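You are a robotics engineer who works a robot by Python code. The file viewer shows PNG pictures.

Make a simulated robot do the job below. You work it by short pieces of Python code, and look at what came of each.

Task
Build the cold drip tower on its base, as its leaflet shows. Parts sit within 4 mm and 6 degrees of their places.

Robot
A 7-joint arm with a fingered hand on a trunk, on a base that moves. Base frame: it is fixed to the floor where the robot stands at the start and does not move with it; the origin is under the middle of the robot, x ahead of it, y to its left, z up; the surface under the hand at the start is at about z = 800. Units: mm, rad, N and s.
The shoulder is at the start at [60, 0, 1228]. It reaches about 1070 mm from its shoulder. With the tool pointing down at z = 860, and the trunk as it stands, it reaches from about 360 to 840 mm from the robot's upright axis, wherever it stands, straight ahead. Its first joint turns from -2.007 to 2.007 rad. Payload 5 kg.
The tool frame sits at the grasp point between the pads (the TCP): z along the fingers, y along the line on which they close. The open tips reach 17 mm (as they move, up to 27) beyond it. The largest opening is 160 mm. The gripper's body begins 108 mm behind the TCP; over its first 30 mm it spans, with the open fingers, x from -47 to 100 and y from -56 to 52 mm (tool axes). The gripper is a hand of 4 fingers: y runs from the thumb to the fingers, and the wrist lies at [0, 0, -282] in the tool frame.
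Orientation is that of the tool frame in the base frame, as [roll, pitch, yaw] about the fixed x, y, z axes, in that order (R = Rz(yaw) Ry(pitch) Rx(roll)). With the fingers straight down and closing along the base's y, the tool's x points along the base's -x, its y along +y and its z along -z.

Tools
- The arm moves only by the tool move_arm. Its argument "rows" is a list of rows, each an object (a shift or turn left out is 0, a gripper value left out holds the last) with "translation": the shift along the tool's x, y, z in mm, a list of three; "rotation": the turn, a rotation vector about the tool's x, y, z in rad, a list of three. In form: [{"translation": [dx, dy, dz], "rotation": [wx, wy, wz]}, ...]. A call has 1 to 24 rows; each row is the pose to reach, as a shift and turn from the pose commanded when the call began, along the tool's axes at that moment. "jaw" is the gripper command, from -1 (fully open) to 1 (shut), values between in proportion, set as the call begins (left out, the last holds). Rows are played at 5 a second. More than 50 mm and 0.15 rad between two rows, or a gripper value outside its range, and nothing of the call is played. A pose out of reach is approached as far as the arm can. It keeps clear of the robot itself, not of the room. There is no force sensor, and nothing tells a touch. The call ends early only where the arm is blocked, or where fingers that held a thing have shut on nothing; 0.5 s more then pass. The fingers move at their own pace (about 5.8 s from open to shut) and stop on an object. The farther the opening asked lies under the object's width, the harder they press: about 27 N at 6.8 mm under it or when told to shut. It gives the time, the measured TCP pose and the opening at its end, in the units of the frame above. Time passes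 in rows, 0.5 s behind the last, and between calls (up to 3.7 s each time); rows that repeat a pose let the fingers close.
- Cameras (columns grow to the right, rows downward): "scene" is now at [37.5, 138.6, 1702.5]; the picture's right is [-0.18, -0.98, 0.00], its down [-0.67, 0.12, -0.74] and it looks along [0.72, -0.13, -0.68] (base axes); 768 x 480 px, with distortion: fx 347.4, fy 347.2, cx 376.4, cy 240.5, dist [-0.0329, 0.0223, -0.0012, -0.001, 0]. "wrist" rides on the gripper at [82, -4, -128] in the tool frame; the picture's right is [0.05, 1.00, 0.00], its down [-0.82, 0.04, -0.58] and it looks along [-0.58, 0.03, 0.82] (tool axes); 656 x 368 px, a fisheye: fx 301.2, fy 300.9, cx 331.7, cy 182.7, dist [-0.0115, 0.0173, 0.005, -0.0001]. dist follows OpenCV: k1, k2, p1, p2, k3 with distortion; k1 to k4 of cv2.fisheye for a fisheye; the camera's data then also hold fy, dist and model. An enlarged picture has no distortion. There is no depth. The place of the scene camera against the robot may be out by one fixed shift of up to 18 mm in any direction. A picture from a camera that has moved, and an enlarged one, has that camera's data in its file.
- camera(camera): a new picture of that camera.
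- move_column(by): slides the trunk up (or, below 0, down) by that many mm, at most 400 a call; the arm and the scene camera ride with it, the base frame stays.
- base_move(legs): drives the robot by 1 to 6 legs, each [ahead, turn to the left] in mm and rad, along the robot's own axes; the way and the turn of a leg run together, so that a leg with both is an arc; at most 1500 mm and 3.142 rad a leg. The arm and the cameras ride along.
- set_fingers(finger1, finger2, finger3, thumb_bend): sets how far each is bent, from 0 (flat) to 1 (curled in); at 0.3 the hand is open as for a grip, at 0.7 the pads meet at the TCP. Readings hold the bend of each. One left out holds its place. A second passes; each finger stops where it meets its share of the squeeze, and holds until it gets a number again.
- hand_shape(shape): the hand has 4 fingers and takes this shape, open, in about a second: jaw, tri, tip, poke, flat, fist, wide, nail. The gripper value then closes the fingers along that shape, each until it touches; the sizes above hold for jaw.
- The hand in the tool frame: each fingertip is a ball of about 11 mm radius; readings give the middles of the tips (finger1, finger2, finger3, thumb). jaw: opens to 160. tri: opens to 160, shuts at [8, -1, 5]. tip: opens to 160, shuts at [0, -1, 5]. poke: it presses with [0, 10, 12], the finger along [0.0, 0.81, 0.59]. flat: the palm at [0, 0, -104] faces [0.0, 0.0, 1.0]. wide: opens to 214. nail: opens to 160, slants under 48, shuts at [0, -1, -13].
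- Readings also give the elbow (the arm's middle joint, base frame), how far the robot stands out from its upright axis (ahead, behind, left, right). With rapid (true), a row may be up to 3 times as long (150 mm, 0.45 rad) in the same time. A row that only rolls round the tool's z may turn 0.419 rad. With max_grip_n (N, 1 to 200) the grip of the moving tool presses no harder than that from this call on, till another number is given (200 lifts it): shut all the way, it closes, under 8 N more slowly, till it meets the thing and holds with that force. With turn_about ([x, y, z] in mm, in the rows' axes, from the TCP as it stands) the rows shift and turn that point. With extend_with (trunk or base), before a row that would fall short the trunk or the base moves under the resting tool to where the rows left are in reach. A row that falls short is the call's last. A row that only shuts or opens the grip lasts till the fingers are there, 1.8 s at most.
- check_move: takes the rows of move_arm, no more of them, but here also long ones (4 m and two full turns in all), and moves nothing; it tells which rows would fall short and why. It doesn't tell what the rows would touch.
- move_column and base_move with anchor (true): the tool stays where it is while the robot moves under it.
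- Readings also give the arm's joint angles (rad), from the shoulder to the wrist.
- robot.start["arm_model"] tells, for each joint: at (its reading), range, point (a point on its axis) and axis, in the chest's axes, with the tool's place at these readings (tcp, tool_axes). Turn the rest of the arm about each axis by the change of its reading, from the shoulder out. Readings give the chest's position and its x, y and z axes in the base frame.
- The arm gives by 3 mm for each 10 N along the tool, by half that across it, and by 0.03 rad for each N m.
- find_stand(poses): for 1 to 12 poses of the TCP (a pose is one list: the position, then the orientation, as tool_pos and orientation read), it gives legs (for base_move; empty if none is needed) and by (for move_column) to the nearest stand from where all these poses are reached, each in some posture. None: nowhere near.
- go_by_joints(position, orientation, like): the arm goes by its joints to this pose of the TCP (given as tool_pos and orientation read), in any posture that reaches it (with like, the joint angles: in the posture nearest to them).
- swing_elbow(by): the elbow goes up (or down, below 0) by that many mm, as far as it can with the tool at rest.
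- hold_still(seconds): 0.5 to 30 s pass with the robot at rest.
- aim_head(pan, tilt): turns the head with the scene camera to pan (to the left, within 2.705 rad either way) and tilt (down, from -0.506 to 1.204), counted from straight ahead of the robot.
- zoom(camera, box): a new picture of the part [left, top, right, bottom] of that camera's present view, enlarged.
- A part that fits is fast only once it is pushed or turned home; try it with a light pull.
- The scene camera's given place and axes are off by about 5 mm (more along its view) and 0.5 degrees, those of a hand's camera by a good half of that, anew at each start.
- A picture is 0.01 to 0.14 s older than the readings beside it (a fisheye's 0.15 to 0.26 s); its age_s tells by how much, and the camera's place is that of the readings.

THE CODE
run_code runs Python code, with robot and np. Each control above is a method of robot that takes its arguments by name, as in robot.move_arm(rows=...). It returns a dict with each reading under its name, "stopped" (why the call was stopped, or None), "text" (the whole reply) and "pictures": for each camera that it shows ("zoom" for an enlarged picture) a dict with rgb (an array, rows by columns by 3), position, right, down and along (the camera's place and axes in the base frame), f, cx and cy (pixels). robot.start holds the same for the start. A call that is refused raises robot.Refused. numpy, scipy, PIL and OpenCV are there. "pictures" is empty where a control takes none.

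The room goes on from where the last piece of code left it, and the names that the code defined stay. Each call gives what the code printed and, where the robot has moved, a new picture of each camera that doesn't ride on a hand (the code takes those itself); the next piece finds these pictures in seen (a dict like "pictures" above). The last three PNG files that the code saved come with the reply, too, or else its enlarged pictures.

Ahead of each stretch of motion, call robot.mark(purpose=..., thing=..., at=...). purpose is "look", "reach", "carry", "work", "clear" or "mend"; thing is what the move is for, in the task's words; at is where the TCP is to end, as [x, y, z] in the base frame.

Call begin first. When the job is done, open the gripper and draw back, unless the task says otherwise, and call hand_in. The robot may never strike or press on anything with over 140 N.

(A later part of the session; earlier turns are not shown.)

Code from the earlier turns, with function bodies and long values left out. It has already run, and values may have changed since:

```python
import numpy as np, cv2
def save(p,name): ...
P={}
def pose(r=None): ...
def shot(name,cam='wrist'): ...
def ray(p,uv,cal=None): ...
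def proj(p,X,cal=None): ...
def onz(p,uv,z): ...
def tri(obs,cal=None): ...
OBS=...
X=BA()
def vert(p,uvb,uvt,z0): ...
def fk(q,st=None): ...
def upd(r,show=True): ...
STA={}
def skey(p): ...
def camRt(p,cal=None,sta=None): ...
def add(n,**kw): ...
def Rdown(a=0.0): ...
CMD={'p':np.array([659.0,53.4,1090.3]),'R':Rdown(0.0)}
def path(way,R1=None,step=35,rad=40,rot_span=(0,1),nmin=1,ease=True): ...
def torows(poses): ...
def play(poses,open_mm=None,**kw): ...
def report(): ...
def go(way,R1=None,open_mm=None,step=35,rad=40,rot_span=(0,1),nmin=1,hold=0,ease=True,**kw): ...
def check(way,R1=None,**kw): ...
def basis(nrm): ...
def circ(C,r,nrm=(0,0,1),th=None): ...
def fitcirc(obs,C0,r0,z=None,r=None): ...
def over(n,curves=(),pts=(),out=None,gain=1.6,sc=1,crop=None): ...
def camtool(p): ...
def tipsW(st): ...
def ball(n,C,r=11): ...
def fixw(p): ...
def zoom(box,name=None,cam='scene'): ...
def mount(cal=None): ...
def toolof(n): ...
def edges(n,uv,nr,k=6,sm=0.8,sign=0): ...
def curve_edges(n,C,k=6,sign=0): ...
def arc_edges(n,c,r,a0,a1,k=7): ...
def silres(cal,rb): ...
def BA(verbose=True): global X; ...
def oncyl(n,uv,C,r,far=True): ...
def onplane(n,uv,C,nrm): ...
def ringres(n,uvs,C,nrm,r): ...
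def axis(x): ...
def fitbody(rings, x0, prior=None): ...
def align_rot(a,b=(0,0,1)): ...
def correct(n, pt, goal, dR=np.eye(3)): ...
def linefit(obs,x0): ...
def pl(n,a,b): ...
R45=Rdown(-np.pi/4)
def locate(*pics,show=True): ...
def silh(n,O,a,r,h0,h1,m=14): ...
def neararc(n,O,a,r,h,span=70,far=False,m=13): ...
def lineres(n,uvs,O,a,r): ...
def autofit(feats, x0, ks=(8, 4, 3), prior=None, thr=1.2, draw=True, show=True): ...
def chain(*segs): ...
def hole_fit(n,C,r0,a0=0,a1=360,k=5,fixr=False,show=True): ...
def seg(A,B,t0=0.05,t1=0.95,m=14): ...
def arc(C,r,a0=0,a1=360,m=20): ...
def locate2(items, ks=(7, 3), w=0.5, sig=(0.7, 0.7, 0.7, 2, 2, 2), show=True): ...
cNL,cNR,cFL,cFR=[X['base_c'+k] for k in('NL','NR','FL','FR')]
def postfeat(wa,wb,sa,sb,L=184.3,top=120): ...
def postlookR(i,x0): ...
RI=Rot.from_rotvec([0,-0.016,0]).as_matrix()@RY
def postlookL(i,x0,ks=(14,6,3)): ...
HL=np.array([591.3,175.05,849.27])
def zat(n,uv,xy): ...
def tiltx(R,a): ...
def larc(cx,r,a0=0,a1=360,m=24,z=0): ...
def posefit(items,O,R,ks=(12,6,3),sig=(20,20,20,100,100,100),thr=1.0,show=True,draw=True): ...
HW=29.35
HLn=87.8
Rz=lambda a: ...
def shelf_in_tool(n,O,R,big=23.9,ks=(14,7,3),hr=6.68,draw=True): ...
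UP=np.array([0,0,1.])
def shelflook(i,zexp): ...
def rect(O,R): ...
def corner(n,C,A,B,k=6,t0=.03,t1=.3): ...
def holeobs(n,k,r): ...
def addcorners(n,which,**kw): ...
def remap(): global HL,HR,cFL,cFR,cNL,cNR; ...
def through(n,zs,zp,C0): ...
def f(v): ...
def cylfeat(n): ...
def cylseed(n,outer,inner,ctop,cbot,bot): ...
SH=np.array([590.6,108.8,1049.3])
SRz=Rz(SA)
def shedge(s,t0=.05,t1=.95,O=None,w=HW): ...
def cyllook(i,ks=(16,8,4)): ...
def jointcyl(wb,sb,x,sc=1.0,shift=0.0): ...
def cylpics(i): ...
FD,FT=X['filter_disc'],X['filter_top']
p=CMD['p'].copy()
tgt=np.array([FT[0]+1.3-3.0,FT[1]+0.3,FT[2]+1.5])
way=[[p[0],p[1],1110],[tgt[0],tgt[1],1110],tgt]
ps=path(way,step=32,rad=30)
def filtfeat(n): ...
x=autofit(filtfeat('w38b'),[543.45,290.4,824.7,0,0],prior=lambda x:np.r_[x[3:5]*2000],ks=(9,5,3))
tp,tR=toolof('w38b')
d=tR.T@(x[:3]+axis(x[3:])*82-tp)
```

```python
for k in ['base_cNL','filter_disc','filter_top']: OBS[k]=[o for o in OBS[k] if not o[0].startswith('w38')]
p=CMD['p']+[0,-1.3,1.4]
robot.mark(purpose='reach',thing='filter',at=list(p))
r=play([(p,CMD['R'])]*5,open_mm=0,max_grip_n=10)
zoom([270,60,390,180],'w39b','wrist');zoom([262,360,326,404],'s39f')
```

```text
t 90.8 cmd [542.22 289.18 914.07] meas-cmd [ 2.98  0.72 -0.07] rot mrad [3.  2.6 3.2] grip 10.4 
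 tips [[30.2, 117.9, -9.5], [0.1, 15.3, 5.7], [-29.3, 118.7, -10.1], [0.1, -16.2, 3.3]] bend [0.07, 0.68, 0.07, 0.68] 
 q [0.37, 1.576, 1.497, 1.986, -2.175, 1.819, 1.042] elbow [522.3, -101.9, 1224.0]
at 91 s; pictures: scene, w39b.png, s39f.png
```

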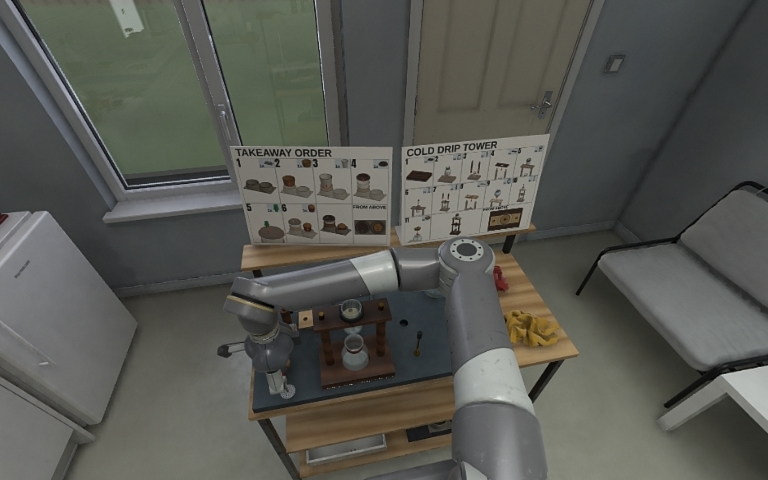

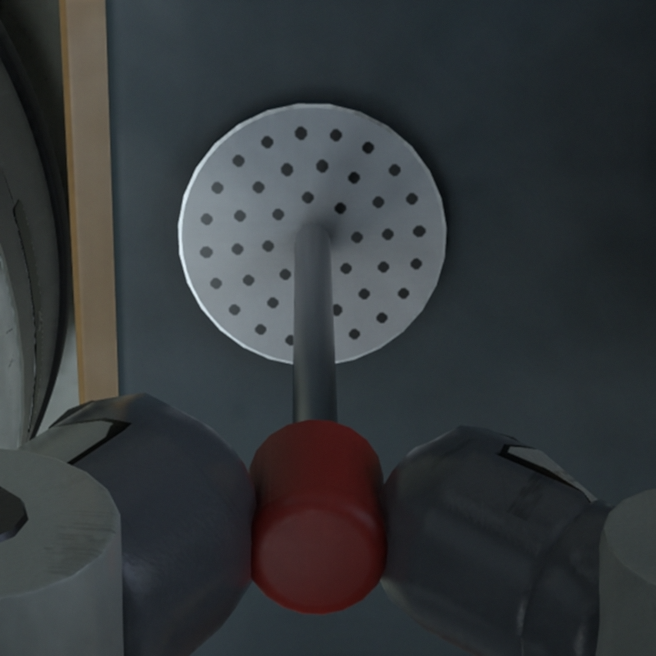

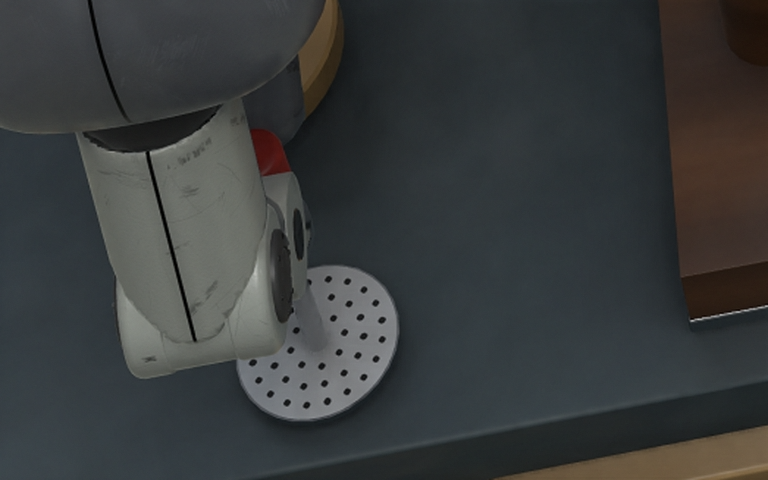

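```python
p=CMD['p'].copy();pt=np.array([591.0,108.3,1169])
robot.mark(purpose='carry',thing='filter',at=[pt[0],pt[1],1091])
ps=chain(dict(way=[p+[0,0,6]],ease=False),dict(way=[[p[0],p[1],1200],[pt[0],pt[1],1200],pt],step=36,rad=60))
print(len(ps));r=play(ps+[ps[-1]]*3)
zoom([190,0,470,280],'w40a','wrist');zoom([270,60,390,180],'w40b','wrist');zoom([305,270,401,340],'s40b')
```

```text
18
t 95.1 cmd [ 591.   108.3 1169. ] meas-cmd [ 2.4  0.8 -0.8] rot mrad [3.  2.6 3.2] grip 9.8 
 tips [[30.1, 95.4, 4.4], [0.1, 15.3, 5.7], [-30.1, 97.8, 4.8], [0.1, -16.2, 3.3]] bend [0.26, 0.68, 0.24, 0.68] 
 q [0.819, 1.227, 1.894, 1.927, -1.876, 2.154, 0.45] elbow [421.2, -238.4, 1372.0]
at 95 s; pictures: scene, w40a.png, w40b.png, s40b.png
```

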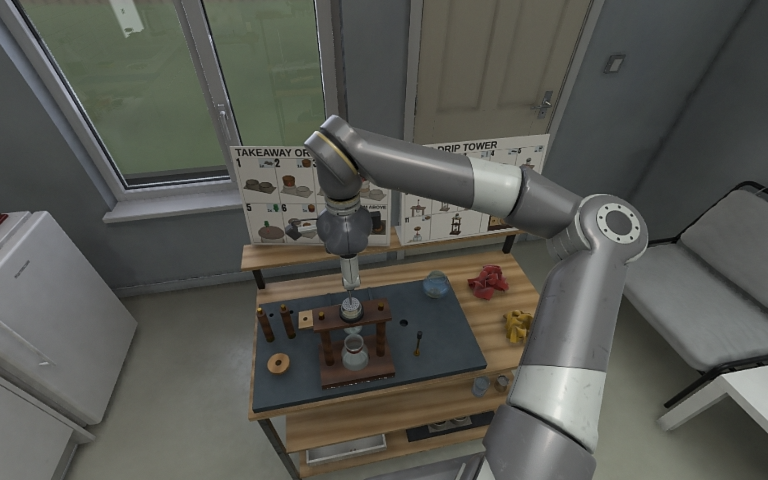

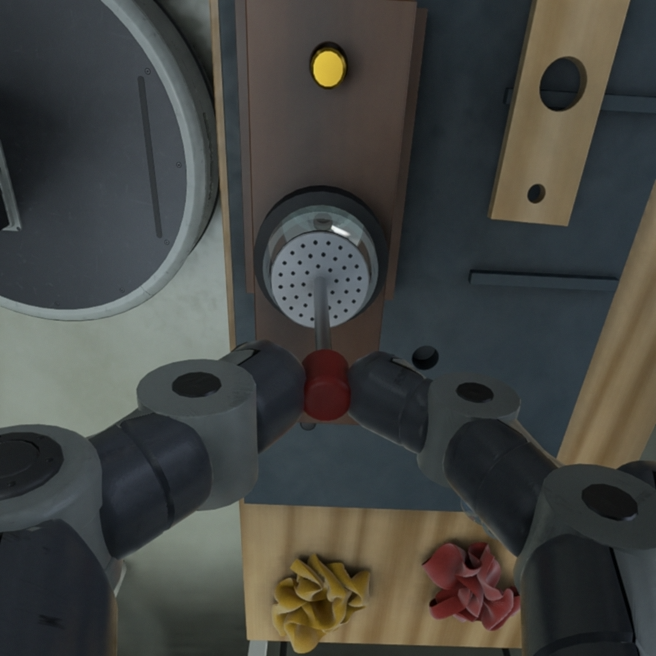

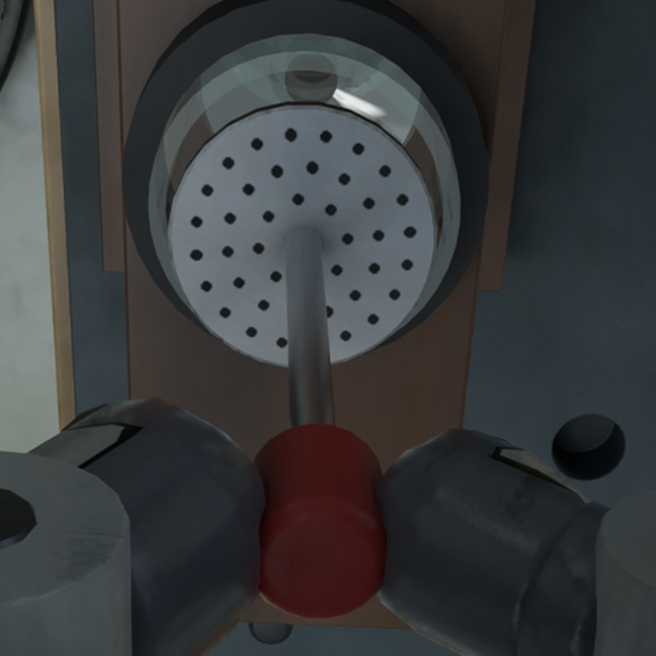

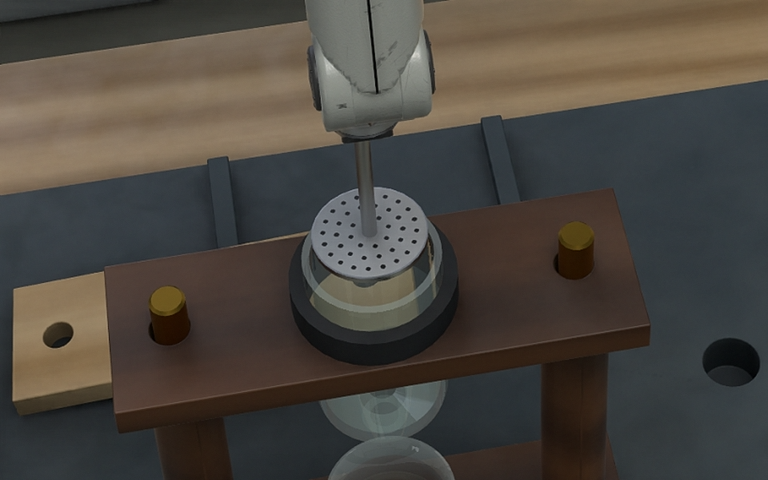

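```python
rim,e=fitcirc([('w40b',[(148,190),(461,196),(308,33)]),('s40b',[(301,255),(443,256),(374,314)])],[590,108,1071],23,r=23);print(rim,e)
dsc,e=fitcirc([('w40b',[(168,232),(437,238),(305,104),(255,354),(365,350)]),('s40b',[(311,234),(428,231),(367,187),(371,280)])],[590,108,1080],19);print(dsc,e)
tp,tR=toolof('w40b');print(tp)
kn=onz('w40b',(323,566),dsc[2]+88);print('knob',kn,'slope',(kn-dsc[:3])[:2]/88*1000)
print(onz('s40b',(363.5,145),dsc[2]+42))
```

```text
[ 591.04  109.46 1069.13   23.02] 1.6851842774026906
[ 590.96  109.06 1082.16   18.84] 0.47661572844067734
[ 594.16  108.6  1168.12]
knob [ 594.14  109.25 1170.16] slope [36.14  2.12]
[ 593.01  108.26 1124.16]
at 95 s; pictures: none, as the robot has not moved
```

```python
rim,e=fitcirc([('w40b',[(148,190),(461,196)]),('s40b',[(301,255),(443,256),(374,314)])],[590,108,1071],23,r=23);print(rim,e)
p1,R1=correct('w40b',dsc[:3],rim[:3]+[0,0,4.5],align_rot(axis([0.036,-0.005])));print(p1)
r=go([p1],R1,nmin=3,hold=1)
zoom([270,60,390,180],'w41b','wrist');zoom([305,270,401,340],'s41b')
```

```text
[ 590.9   108.56 1070.18   23.01] 0.3458341729652368
[ 587.85  108.23 1161.58]
t 96.2 cmd [ 587.85  108.23 1161.58] meas-cmd [ 1.55 -0.53 -0.48] rot mrad [1.  4.4 4.3] grip 9.8 
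 tips [[30.1, 95.4, 4.4], [0.1, 15.3, 5.7], [-30.1, 97.8, 4.8], [0.1, -16.2, 3.3]] bend [0.26, 0.68, 0.24, 0.68] 
 q [0.834, 1.237, 1.901, 1.974, -1.895, 2.129, 0.489] elbow [418.2, -241.8, 1364.4]
at 96 s; pictures: scene, w41b.png, s41b.png
```

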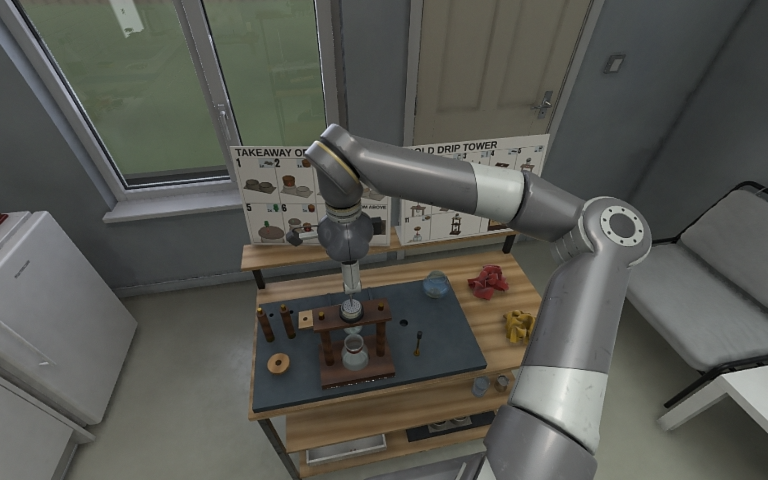

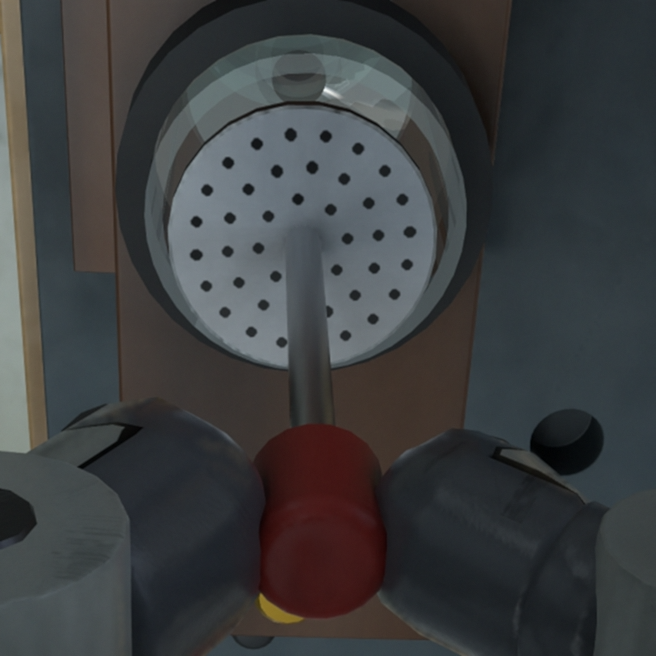

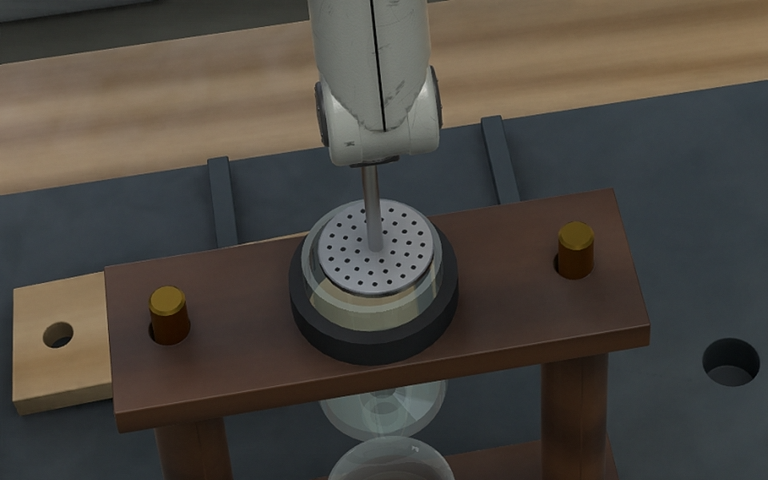

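```python
p=CMD['p']+[0.5,1.35,0]
robot.mark(purpose='carry',thing='filter',at=list(p-[0,0,73]))
r=play([(p-[0,0,d],CMD['R']) for d in (0.2,1.5,4,8,14)])
zoom([270,60,390,180],'w42b','wrist');zoom([305,270,401,340],'s42b')
def same(a,b,box):
    A=P[a]['rgb'][box[1]:box[3],box[0]:box[2]].astype(np.float32).mean(2);B=P[b]['rgb'].astype(np.float32).mean(2)
    m=cv2.matchTemplate(B,A,cv2.TM_CCOEFF_NORMED);_,mx,_,loc=cv2.minMaxLoc(m);return np.array(loc)-box[:2],mx
sh,mx=same('w41b','w42b',[210,140,400,330]);print(sh,mx)
if np.abs(sh).max()<=8 and mx>.7:
    r=play([(p-[0,0,d],CMD['R']) for d in (22,33,45,56,64,70,73)])
    zoom([270,60,390,180],'w43b','wrist');zoom([305,285,401,355],'s43b')
```

```text
t 97.6 cmd [ 588.35  109.58 1147.58] meas-cmd [ 2.45  0.32 -1.68] rot mrad [-0.   6.4  3.3] grip 9.8 
 tips [[30.1, 95.4, 4.4], [0.1, 15.3, 5.7], [-30.1, 97.8, 4.8], [0.1, -16.2, 3.3]] bend [0.26, 0.68, 0.24, 0.68] 
 q [0.831, 1.255, 1.88, 1.993, -1.906, 2.107, 0.513] elbow [419.8, -242.4, 1357.4]
[0 0] 0.9940885305404663
t 99.2 cmd [ 588.35  109.58 1088.58] meas-cmd [0.95 0.02 2.62] rot mrad [-1.  -1.6  0.3] grip 9.7 
 tips [[30.1, 95.4, 4.4], [0.1, 15.3, 5.7], [-30.1, 97.8, 4.8], [0.1, -16.2, 3.3]] bend [0.26, 0.68, 0.24, 0.68] 
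 q [0.829, 1.349, 1.808, 2.065, -1.988, 2.046, 0.585] elbow [428.4, -252.0, 1319.9]
at 99 s; pictures: scene, s42b.png, w43b.png, s43b.png
```

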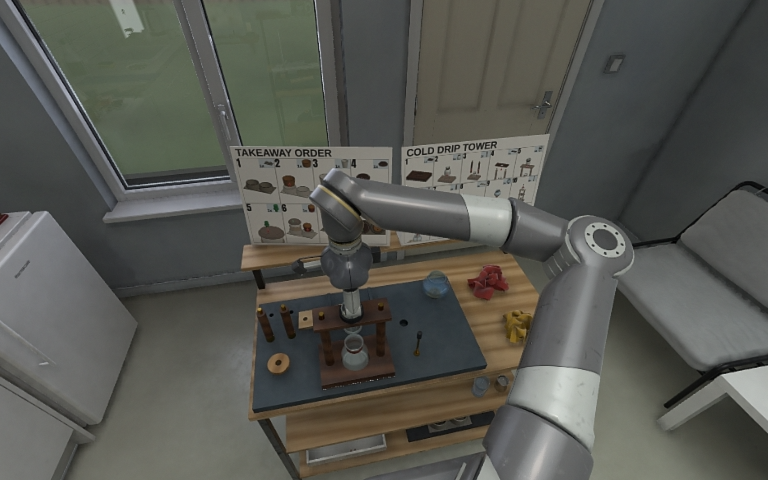

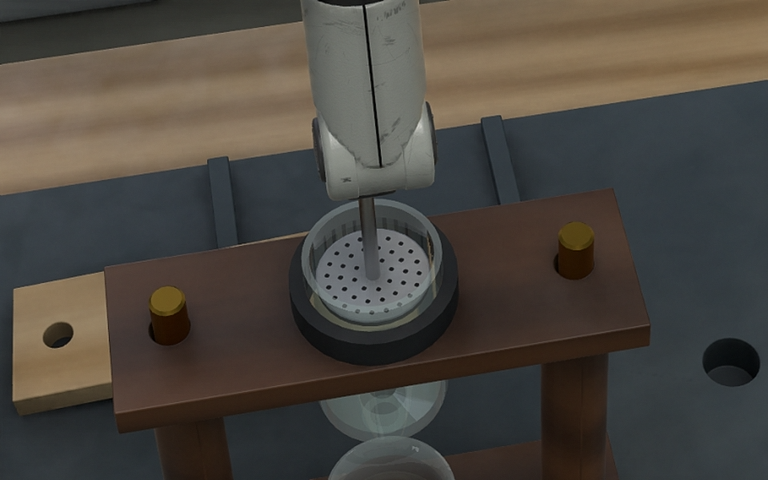

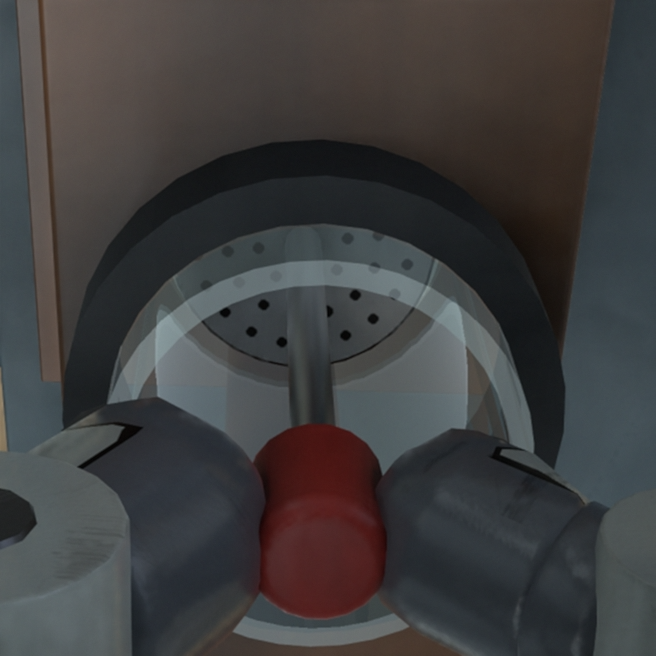

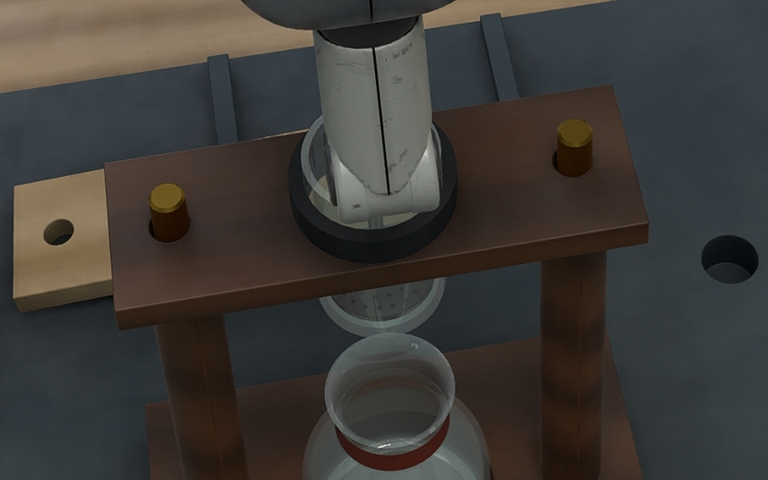

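```python
p=CMD['p'].copy()
robot.mark(purpose='clear',thing='filter',at=list(p+[0,0,40]))
r=play([(p+[0,0,3.5],CMD['R'])])
r=play([(p+[0,0,d],CMD['R']) for d in (3.8,4.2,6,14,28,40)],open_mm=44)
zoom([270,60,390,180],'w44b','wrist');zoom([305,270,401,340],'s44b');zoom([240,285,336,350],'s44c')
```

```text
t 99.7 cmd [ 588.35  109.58 1092.08] meas-cmd [ 2.75  0.82 -0.08] rot mrad [-2.   0.4  2.3] grip 9.6 
 tips [[30.1, 95.4, 4.4], [0.1, 15.3, 5.7], [-30.1, 97.8, 4.8], [0.1, -16.2, 3.3]] bend [0.26, 0.68, 0.24, 0.68] 
 q [0.829, 1.346, 1.81, 2.059, -1.984, 2.047, 0.581] elbow [431.8, -251.7, 1321.1]
t 102.3 cmd [ 588.35  109.58 1128.58] meas-cmd [ 1.05 -0.18  0.42] rot mrad [-3.  -1.6  0.3] grip 43.1 
 tips [[29.8, 126.1, -13.8], [0.3, 31.6, 6.7], [-30.0, 125.0, -15.1], [0.4, -34.6, 4.2]] bend [0.01, 0.59, 0.01, 0.59] 
 q [0.834, 1.281, 1.859, 2.025, -1.925, 2.077, 0.545] elbow [423.2, -246.3, 1350.6]
at 102 s; pictures: scene, w44b.png, s44b.png, s44c.png
```

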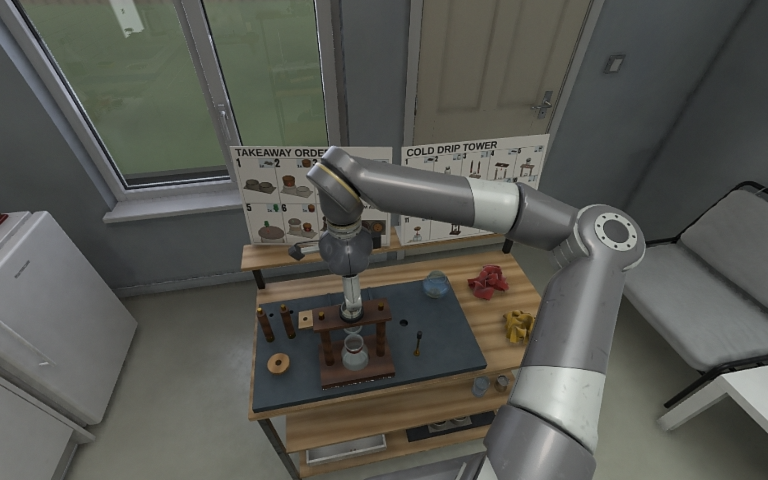

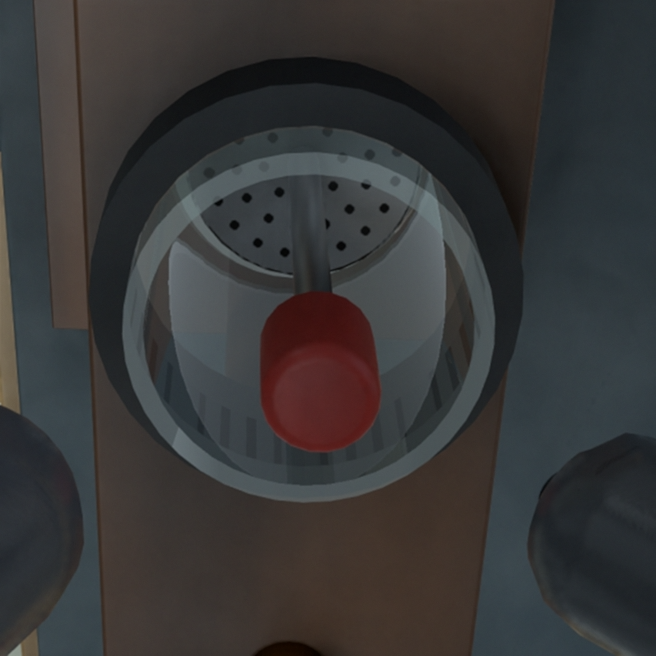

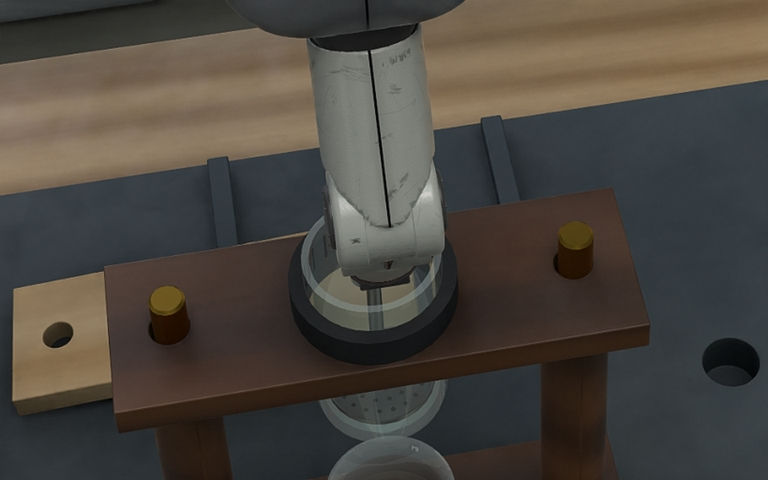

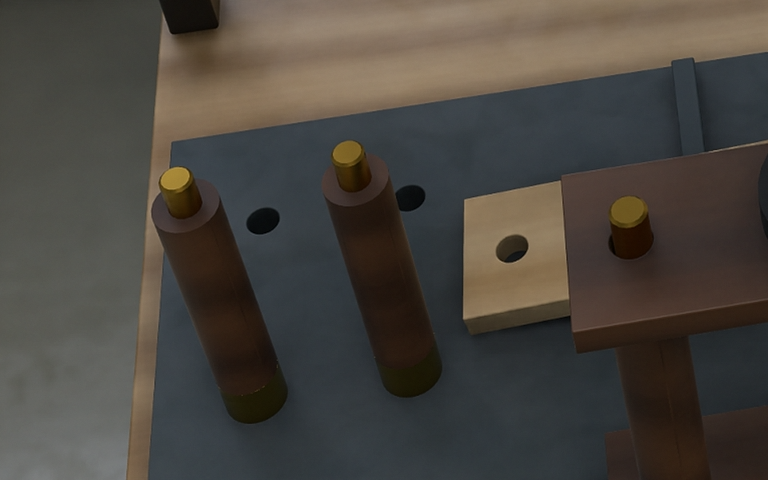

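```python
add('s44c',pSR=(348,153.5),lsh_hL=(512,248));locate('s44c')
SRp=X['pSR'].copy();SLp=onz('s44c',(176,179.5),SRp[2]);print(SRp,SLp,zat('s44c',(356,180),SRp),oncyl('s44c',(408,397),SRp,11.85,far=False))
p=CMD['p'].copy();tgt=np.array([SRp[0],SRp[1],937.5])+1.25*R45[:,1]+[-1.8,0.2,0]
way=[[tgt[0],tgt[1],1128],tgt]
check(way,R45,rot_span=(.1,.6))
robot.mark(purpose='reach',thing='first short post',at=list(tgt))
r=go(way,R45,step=33,rad=45,rot_span=(.1,.6),hold=2)
zoom([215,20,445,250],'w45a','wrist');zoom([305,270,401,340],'s45b');zoom([240,285,336,350],'s45c')
```

```text
locate ('s44c',) [ 0.06 -0.05  0.03  0.04  0.22  0.26] [-0.2  0.2  0.2 -0.2]
[709.1  279.01 963.34] [708.73 339.26 963.34] [709.09 279.03 947.5 ] [697.39 280.87 822.36]
every row is in reach
fingertips at the last pose, as now bent (base frame): [[777.0, 390.0, 952.0], [732.0, 303.0, 930.0], [819.0, 348.0, 952.0], [685.0, 256.0, 933.0]]
t 106.0 cmd [708.18 280.09 937.5 ] meas-cmd [ 0.22 -1.09 -3.  ] rot mrad [-2.5  4.  -2.2] grip 43.3 
 tips [[29.8, 126.1, -13.8], [0.3, 31.6, 6.7], [-30.0, 125.0, -15.1], [0.4, -34.6, 4.2]] bend [0.01, 0.59, 0.01, 0.59] 
 q [0.279, 1.496, 1.464, 1.484, -2.037, 1.78, -0.143] elbow [529.5, -66.0, 1253.2]
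at 106 s; pictures: scene, w45a.png, s45b.png, s45c.png
```

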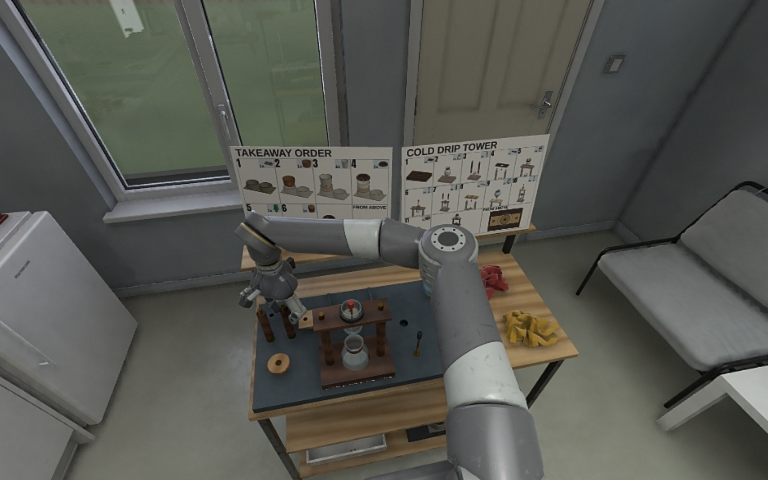

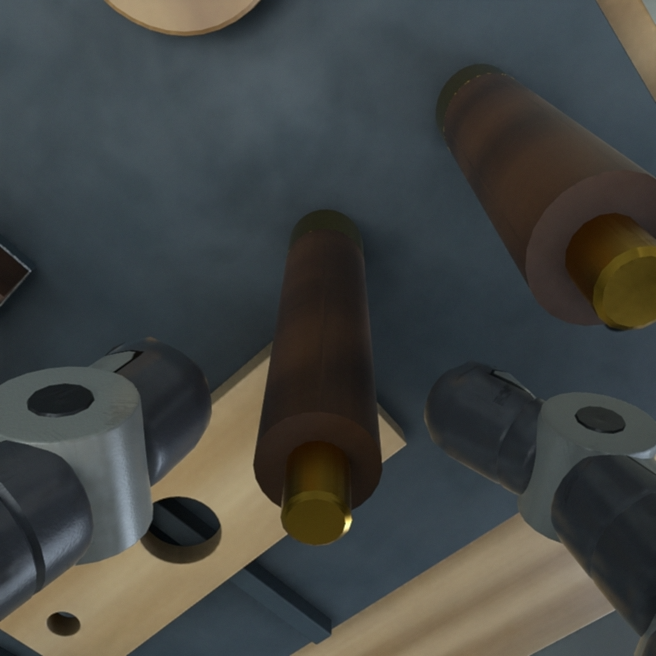

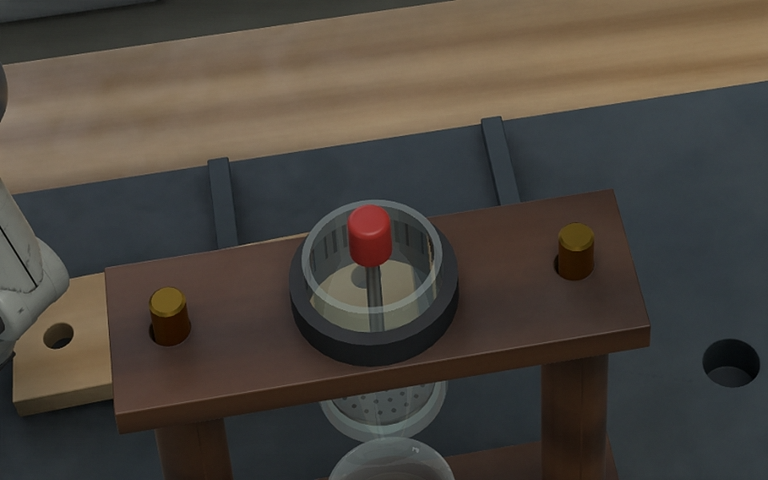

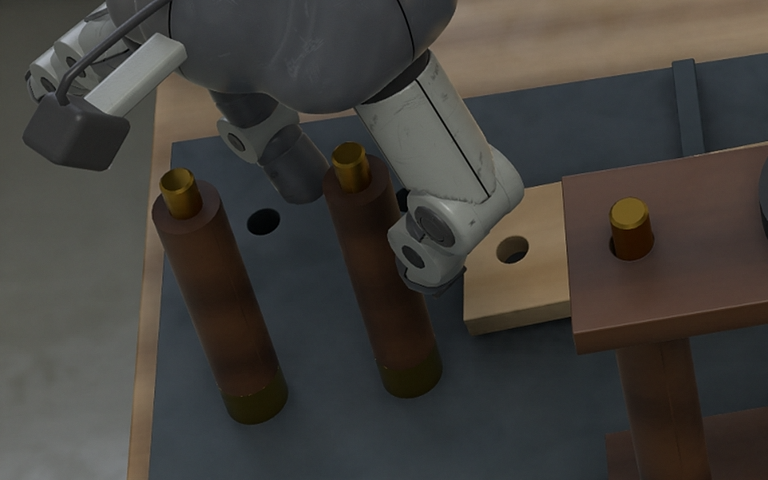

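```python
def shortfeat(wa): return [(wa,'side',11.85,20,100),(wa,'near',11.85,0,70),(wa,'side',5.85,136,139),(wa,'far',5.85,140.2,70),(wa,'near',11.85,125.2,60)]
def grabshort(n,S):
    x=autofit(shortfeat(n),[S[0],S[1],822.3,0,0],prior=lambda x:np.r_[(x[2]-822.3)*.3,x[3:5]*300],ks=(12,6,3))
    tp,tR=toolof(n);d=tR.T@(x[:3]+axis(x[3:])*(tp[2]-5.3-x[2])-tp);print(tp,d);return d,tR
d,tR=grabshort('w45a',SRp)
assert abs(d[0])<2 and abs(d[1]+1.3)<2
p=CMD['p']+tR@np.array([d[0],d[1]+1.3,0])
r=play([(p,CMD['R'])]*6,open_mm=0,max_grip_n=16)
assert 17<r['grip_width']<25
zoom([215,20,445,250],'w46a','wrist')
PRt=np.array([591.9,39.8,1064.8]);PLt=np.array([590.7,176.2,1064.8])
pt=np.array([PRt[0]-2.0,PRt[1]+1.0,PRt[2]+8+114.5])
robot.mark(purpose='carry',thing='first short post',at=[pt[0],pt[1],1163])
ps=chain(dict(way=[p+[0,0,6]],ease=False),dict(way=[[p[0],p[1],1212],[pt[0],pt[1],1212],pt],R1=RI,step=37,rad=60,rot_span=(.35,.85)))
print(len(ps));r=play(ps+[ps[-1]]*3)
zoom([215,20,445,250],'w47a','wrist');zoom([270,40,390,130],'w47b','wrist');zoom([330,265,426,335],'s47b')
```

```text
('w45a', 'side', 11.85, 20, 100) 28 med 0.01 mad 0.14
  ('w45a', 'near', 11.85, 0, 70) 14 med -0.00 mad 0.04
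  ('w45a', 'side', 5.85, 136, 139) 28 med 0.10 mad 0.16
  ('w45a', 'far', 5.85, 140.2, 70) 13 med 0.03 mad 0.03
  ('w45a', 'near', 11.85, 125.2, 60) 10 med -0.03 mad 0.02
fit [709.16 277.38 823.75] slope mrad [-0.1 -4. ]
[709.35 278.8  934.6 ] [-1.18 -1.41  5.31]
t 107.7 cmd [708.94 279.17 937.5 ] meas-cmd [ 1.26 -1.07 -3.  ] rot mrad [-2.5  4.  -2.2] grip 19.7 
 tips [[29.8, 116.2, -7.6], [-0.5, 19.2, 5.8], [-30.5, 116.0, -7.0], [0.3, -21.7, 4.5]] bend [0.09, 0.66, 0.1, 0.65] 
 q [0.281, 1.496, 1.463, 1.482, -2.035, 1.778, -0.145] elbow [529.5, -66.0, 1253.2]
20
t 112.4 cmd [ 589.9   40.8 1187.3] meas-cmd [ 1.7 -0.3 -1. ] rot mrad [-2.   4.4  0.2] grip 20.0 
 tips [[29.7, 94.4, 3.7], [-0.5, 19.2, 5.8], [-29.4, 94.4, 3.6], [0.3, -21.7, 4.5]] bend [0.28, 0.66, 0.28, 0.65] 
 q [1.002, 1.19, 1.934, 1.953, -1.838, 2.154, 0.314] elbow [370.5, -277.6, 1383.9]
at 112 s; pictures: scene, w47a.png, w47b.png, s47b.png
```

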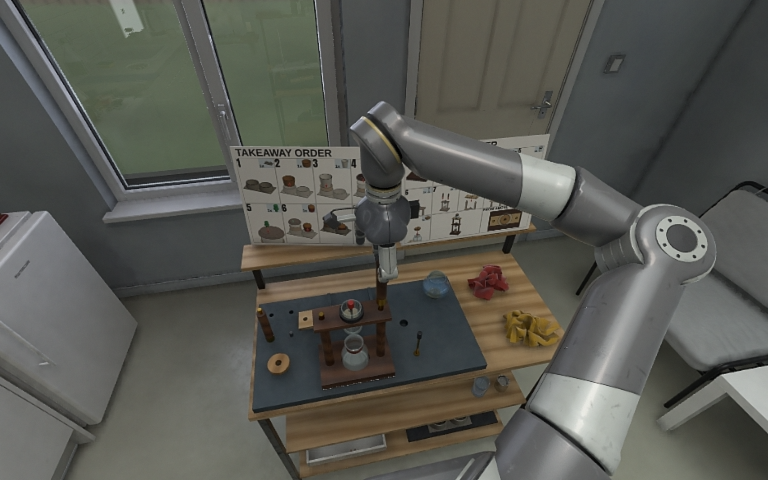

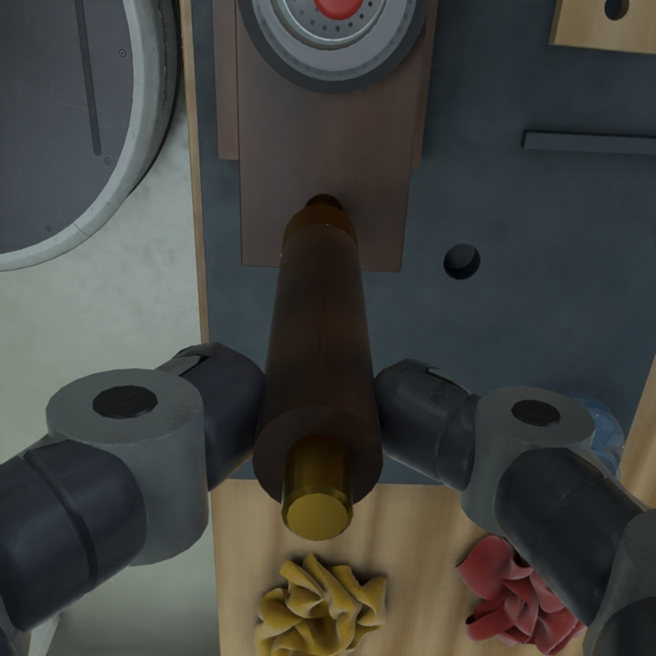

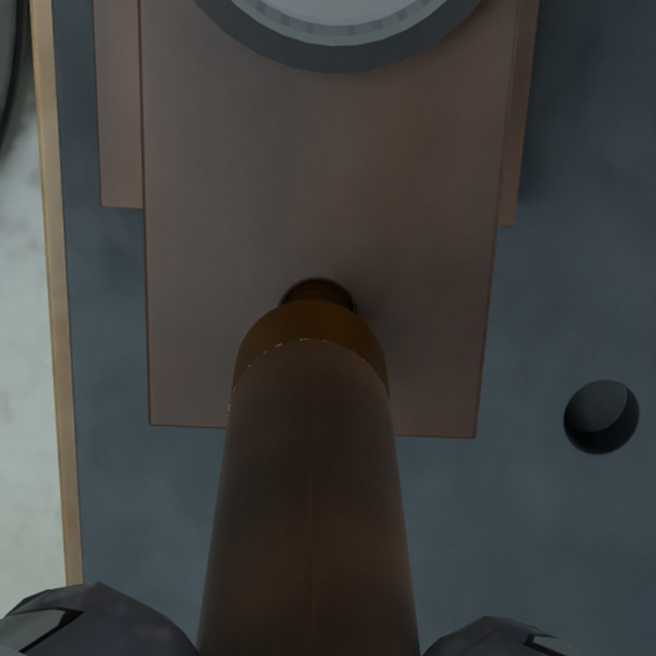

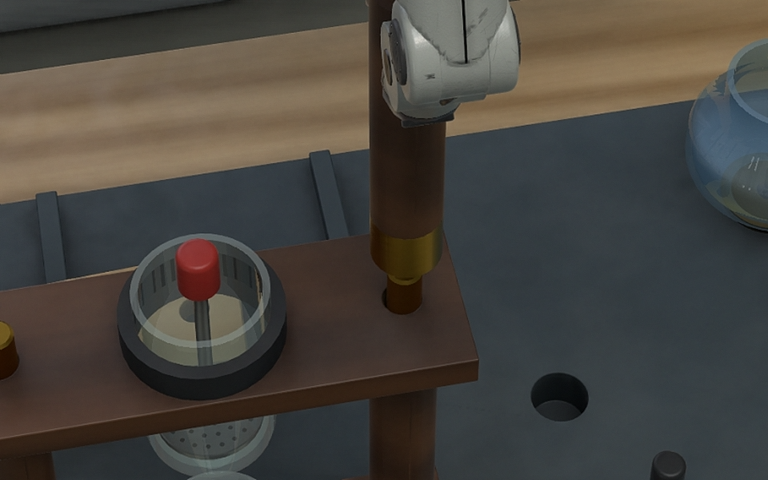

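```python
def shend(s,t0=.05,t1=.95): return SH+seg([s*HLn,-HW,0],[s*HLn,HW,0],t0,t1)@SRz.T
def shortlook(i,side,x0,ks=(12,6,3),pegfit=True,take=True):
    wa,wb,sb='w%da'%i,'w%db'%i,'s%db'%i
    if take: zoom([215,20,445,250],wa,'wrist');zoom([270,40,390,130],wb,'wrist');zoom(SBOX[side],sb)
    if side<0:
        locate2([(wb,shend(-1,.03,.2)),(wb,shend(-1,.8,.97)),(wb,shedge(-1,.02,.35)),(wb,shedge(1,.02,.35))],ks=(14,6,3),sig=(1.5,1.5,1.5,2,2,2))
        locate2([(sb,shend(-1,.3,.95)),(sb,shedge(-1,.18,.35)),(sb,shedge(1,.02,.3,SH-[0,0,11.8]))],ks=(6,4,3))
    else:
        locate2([(wb,shend(1)),(wb,shedge(-1,.65,.98)),(wb,shedge(1,.65,.98))],ks=(14,6,3),sig=(1.5,1.5,1.5,2,2,2))
        locate2([(sb,shend(1,.3,.95)),(sb,shend(-1,.4,.95)),(sb,shedge(1,.65,.98,SH-[0,0,11.8]))],ks=(8,4,3))
    G=PEG[side]
    if pegfit:
        g=autofit([(sb,'side',5.85,2,9),(wb,'near',5.85,0,60),(sb,'near',5.85,0,50)],[G[0],G[1],SH[2],0,0],prior=lambda x:np.r_[(x[2]-SH[2])*5,x[3:5]*5000],ks=(4,3,2),draw=False,show=False,thr=.7);print('peg',g[:3],'was',G)
    x=autofit([(wb,'side',11.85,3,60),(wb,'near',11.85,0,70),(wa,'side',11.85,60,100),(wa,'side',5.85,136,139),(wa,'far',5.85,140.2,70),(sb,'side',11.85,3,55),(sb,'near',11.85,0,70)],x0,ks=ks,draw=False)
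    O,a=x[:3],axis(x[3:]);B=np.r_[G[:2],SH[2]]
    over(wb,[np.concatenate(silh(wb,O,a,11.85,0,60)+[neararc(wb,O,a,11.85,0)]),arc(B,5.85,m=30),shend(side),shedge(1),shedge(-1)])
    c=proj(sb,G).astype(int)
    over(sb,[np.concatenate(silh(sb,O,a,11.85,0,60)+[neararc(sb,O,a,11.85,0)]),np.concatenate(silh(sb,B,UP,5.85,0,14,6)+[neararc(sb,B,UP,5.85,0)]),shend(side)],crop=[max(0,c[0]-90),max(0,c[1]-90),c[0]+90,c[1]+70],sc=4)
    print('socket-peg',O-G);return x
PEG={-1:PRt,1:PLt};SBOX={-1:[330,265,426,335],1:[290,265,386,335]}
x=shortlook(47,-1,[591,39.5,1074,0,0],take=False)
```

```text
loc w47b [-1.33 -0.08 -0.02 -0.01 -0.41  0.13] [(14, 0.1), (8, -0.1), (12, -0.1), (10, -0.6)]
loc s47b [-0.01  0.03 -0.22  0.03 -0.04  0.66] [(14, 0.0), (14, -1.0), (14, 0.8)]
peg [ 590.37   40.56 1049.3 ] was [ 591.9   39.8 1064.8]
  ('w47b', 'side', 11.85, 3, 60) 26 med -0.00 mad 0.04
  ('w47b', 'near', 11.85, 0, 70) 14 med -0.01 mad 0.03
  ('w47a', 'side', 11.85, 60, 100) 27 med -0.07 mad 0.02
  ('w47a', 'side', 5.85, 136, 139) 28 med -0.15 mad 0.13
  ('w47a', 'far', 5.85, 140.2, 70) 14 med -0.01 mad 0.06
  ('s47b', 'side', 11.85, 3, 55) 27 med -0.15 mad 0.06
  ('s47b', 'near', 11.85, 0, 70) 11 med -0.01 mad 0.09
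fit [ 589.94   40.08 1077.57] slope mrad [-7.4  4.3]
socket-peg [-1.96  0.28 12.77]
at 112 s; pictures: o_w47b.png, o_s47b.png
```

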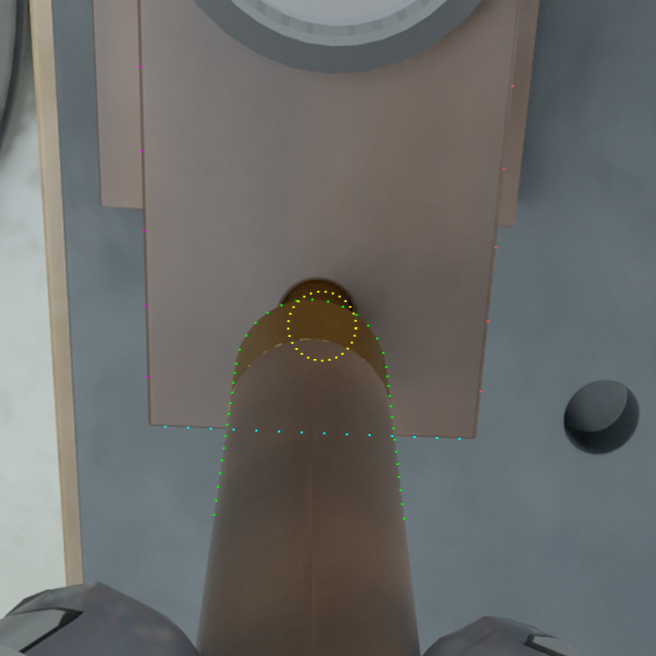

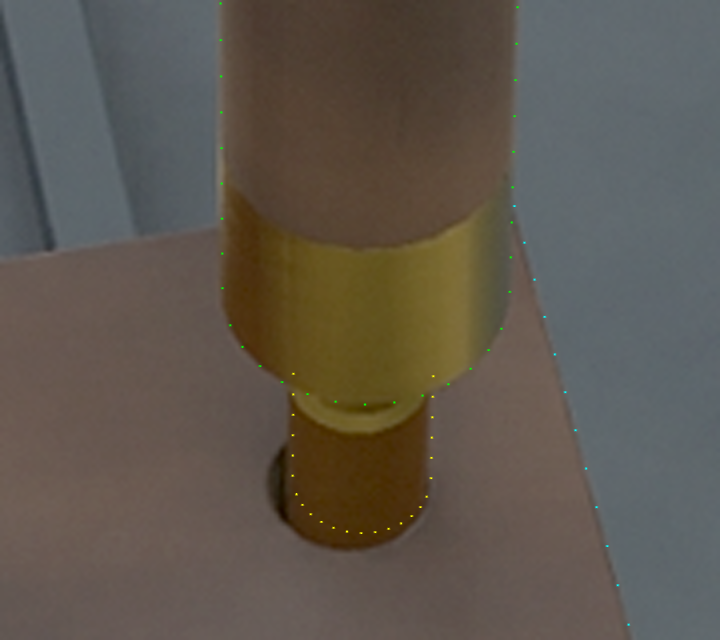

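```python
locate2([('w29a',shend(-1,.03,.3)),('w29a',shend(-1,.7,.97)),('w29a',shedge(-1,.02,.9)),('w29a',shedge(1,.02,.9)),('w29a',arc(SH,23.8,m=30))],ks=(6,4,3),sig=(1.5,1.5,1.5,3,3,3))
locate2([('w40a',shend(1)),('w40a',shedge(-1,.65,.98)),('w40a',shedge(1,.65,.98)),('w40a',shedge(-1,.25,.4)),('w40a',shedge(1,.25,.4))],ks=(5,3,2),sig=(1.5,1.5,1.5,2,2,2))
locate2([('s45b',shend(-1)),('s45b',shend(1)),('s45b',shedge(-1,.02,.35)),('s45b',shedge(1,.02,.98,SH-[0,0,11.8]))],ks=(6,4,3))
for sd in (-1,1):
    x_=autofit([('w29a','far',5.9,14.6,80),('s45b','far',5.9,14.6,70),('s45b','side',5.9,3,13)],[PEG[sd][0]-1,PEG[sd][1]+.4,SH[2],0,0],prior=lambda x:x[3:5]*5000,ks=(5,3,2),draw=(sd==-1),thr=.7)
hole_fit('w40a',PLt,5.0)
```

```text
loc w29a [-0.4  -0.11 -0.48 -2.5  -0.08 -0.39] [(14, 0.2), (14, 0.1), (14, 0.0), (14, 0.0), (30, 0.1)]
loc w40a [-0.35  0.59 -1.42  0.02  0.2  -0.58] [None, (14, -0.0), (13, 0.5), (14, -0.0), (12, -0.3)]
loc s45b [-0.02  0.15  0.67  0.03  0.05 -0.29] [(14, -0.5), (14, 0.7), (14, -0.8), (13, 0.5)]
  ('w29a', 'far', 5.9, 14.6, 80) 16 med 0.08 mad 0.16
  ('s45b', 'far', 5.9, 14.6, 70) 14 med -0.12 mad 0.10
  ('s45b', 'side', 5.9, 3, 13) 25 med -0.08 mad 0.02
fit [ 590.82   40.21 1050.  ] slope mrad [-0.  0.]
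  ('w29a', 'far', 5.9, 14.6, 80) 11 med -0.05 mad 0.08
  ('s45b', 'far', 5.9, 14.6, 70) 13 med -0.00 mad 0.18
  ('s45b', 'side', 5.9, 3, 13) 26 med -0.03 mad 0.02
fit [ 590.52  176.26 1048.37] slope mrad [-0.  0.]
w40a circle [589.73 177.19   5.08] off [-0.97  0.99] n 27 mad 0.02
at 112 s; pictures: o_w29a.png, o_s45b.png
```

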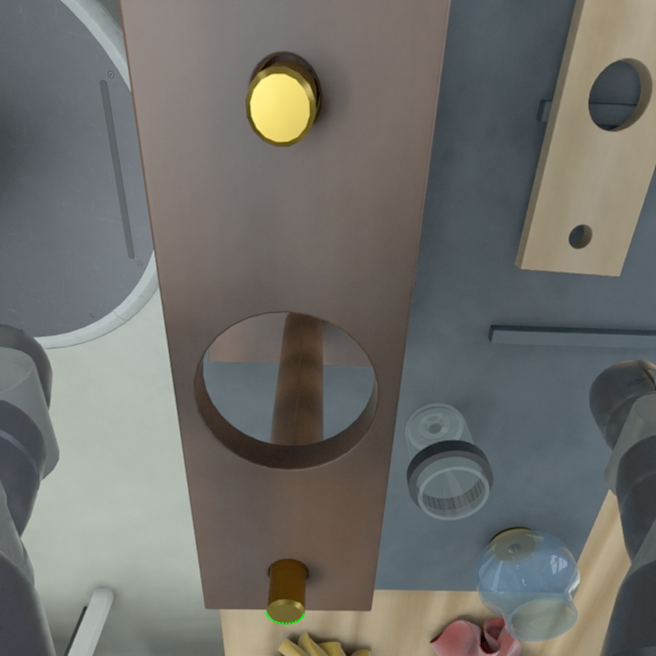

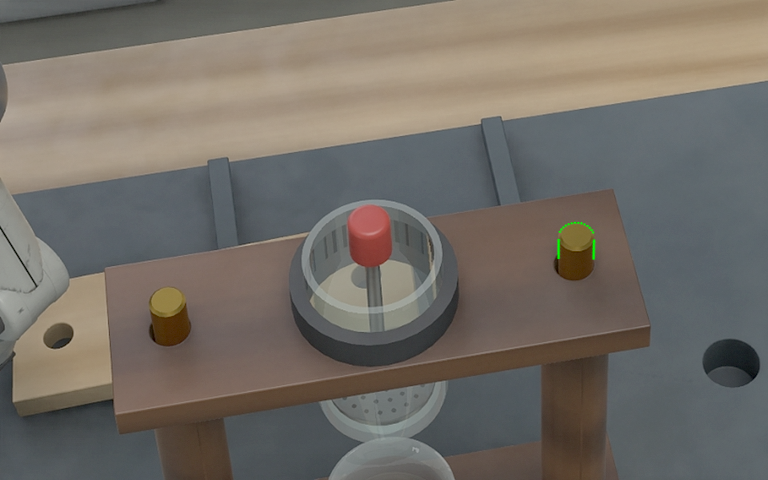

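```python
PEG[-1]=np.array([590.8,40.25,1065.3]);PEG[1]=np.array([589.9,176.4,1065.0])
p1,R1=correct('w47a',x[:3],PEG[-1]+[0,0,2.8],align_rot(axis(x[3:])));print(p1)
r=go([p1],R1,nmin=3,hold=1)
x=shortlook(48,-1,np.r_[PEG[-1]+[0,0,2.8],0,0],ks=(8,4,3),pegfit=False)
err=x[:3]-PEG[-1]
def pushshort(i,side,x,thing):
    err=x[:3]-PEG[side];p=CMD['p']-[err[0],err[1],0];D=x[2]-SH[2]+1.8
    robot.mark(purpose='work',thing=thing,at=list(p-[0,0,D]))
    r=play([(p-[0,0,d],CMD['R']) for d in (0.8,2.5,5,8,11.5,15,D-1,D)])
    return shortlook(i,side,np.r_[PEG[side][:2],SH[2]+.3,0,0],ks=(10,5,3),pegfit=False)
if np.linalg.norm(err[:2])<0.65: x=pushshort(49,-1,x,'first short post')
```

```text
[ 591.56   40.5  1177.82]
t 113.6 cmd [ 591.56   40.5  1177.82] meas-cmd [ 0.84  1.3  -0.02] rot mrad [-1.3 -0.  -0.8] grip 20.0 
 tips [[29.7, 94.4, 3.7], [-0.5, 19.2, 5.8], [-29.4, 94.4, 3.6], [0.3, -21.7, 4.5]] bend [0.28, 0.66, 0.28, 0.65] 
 q [0.997, 1.22, 1.925, 1.96, -1.861, 2.155, 0.318] elbow [376.2, -283.4, 1372.5]
loc w48b [-0.37  0.6  -0.23 -0.23 -0.16 -0.25] [(14, -0.1), (14, 0.2), (12, -0.0), (6, 0.7)]
loc s48b [-0.01  0.03 -0.22  0.05 -0.02  0.73] [(14, 0.0), (14, -1.0), (14, 0.8)]
  ('w48b', 'side', 11.85, 3, 60) 27 med 0.06 mad 0.06
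  ('w48b', 'near', 11.85, 0, 70) 12 med -0.06 mad 0.08
  ('w48a', 'side', 11.85, 60, 100) 27 med 0.01 mad 0.06
  ('w48a', 'side', 5.85, 136, 139) 28 med -0.12 mad 0.08
  ('w48a', 'far', 5.85, 140.2, 70) 14 med 0.05 mad 0.04
  ('s48b', 'side', 11.85, 3, 55) 27 med -0.16 mad 0.15
  ('s48b', 'near', 11.85, 0, 70) 14 med 0.07 mad 0.09
fit [ 591.86   40.39 1067.55] slope mrad [-2.7 -7.3]
socket-peg [1.06 0.14 2.25]
at 114 s; pictures: scene, s48b.png, o_w48b.png, o_s48b.png
```

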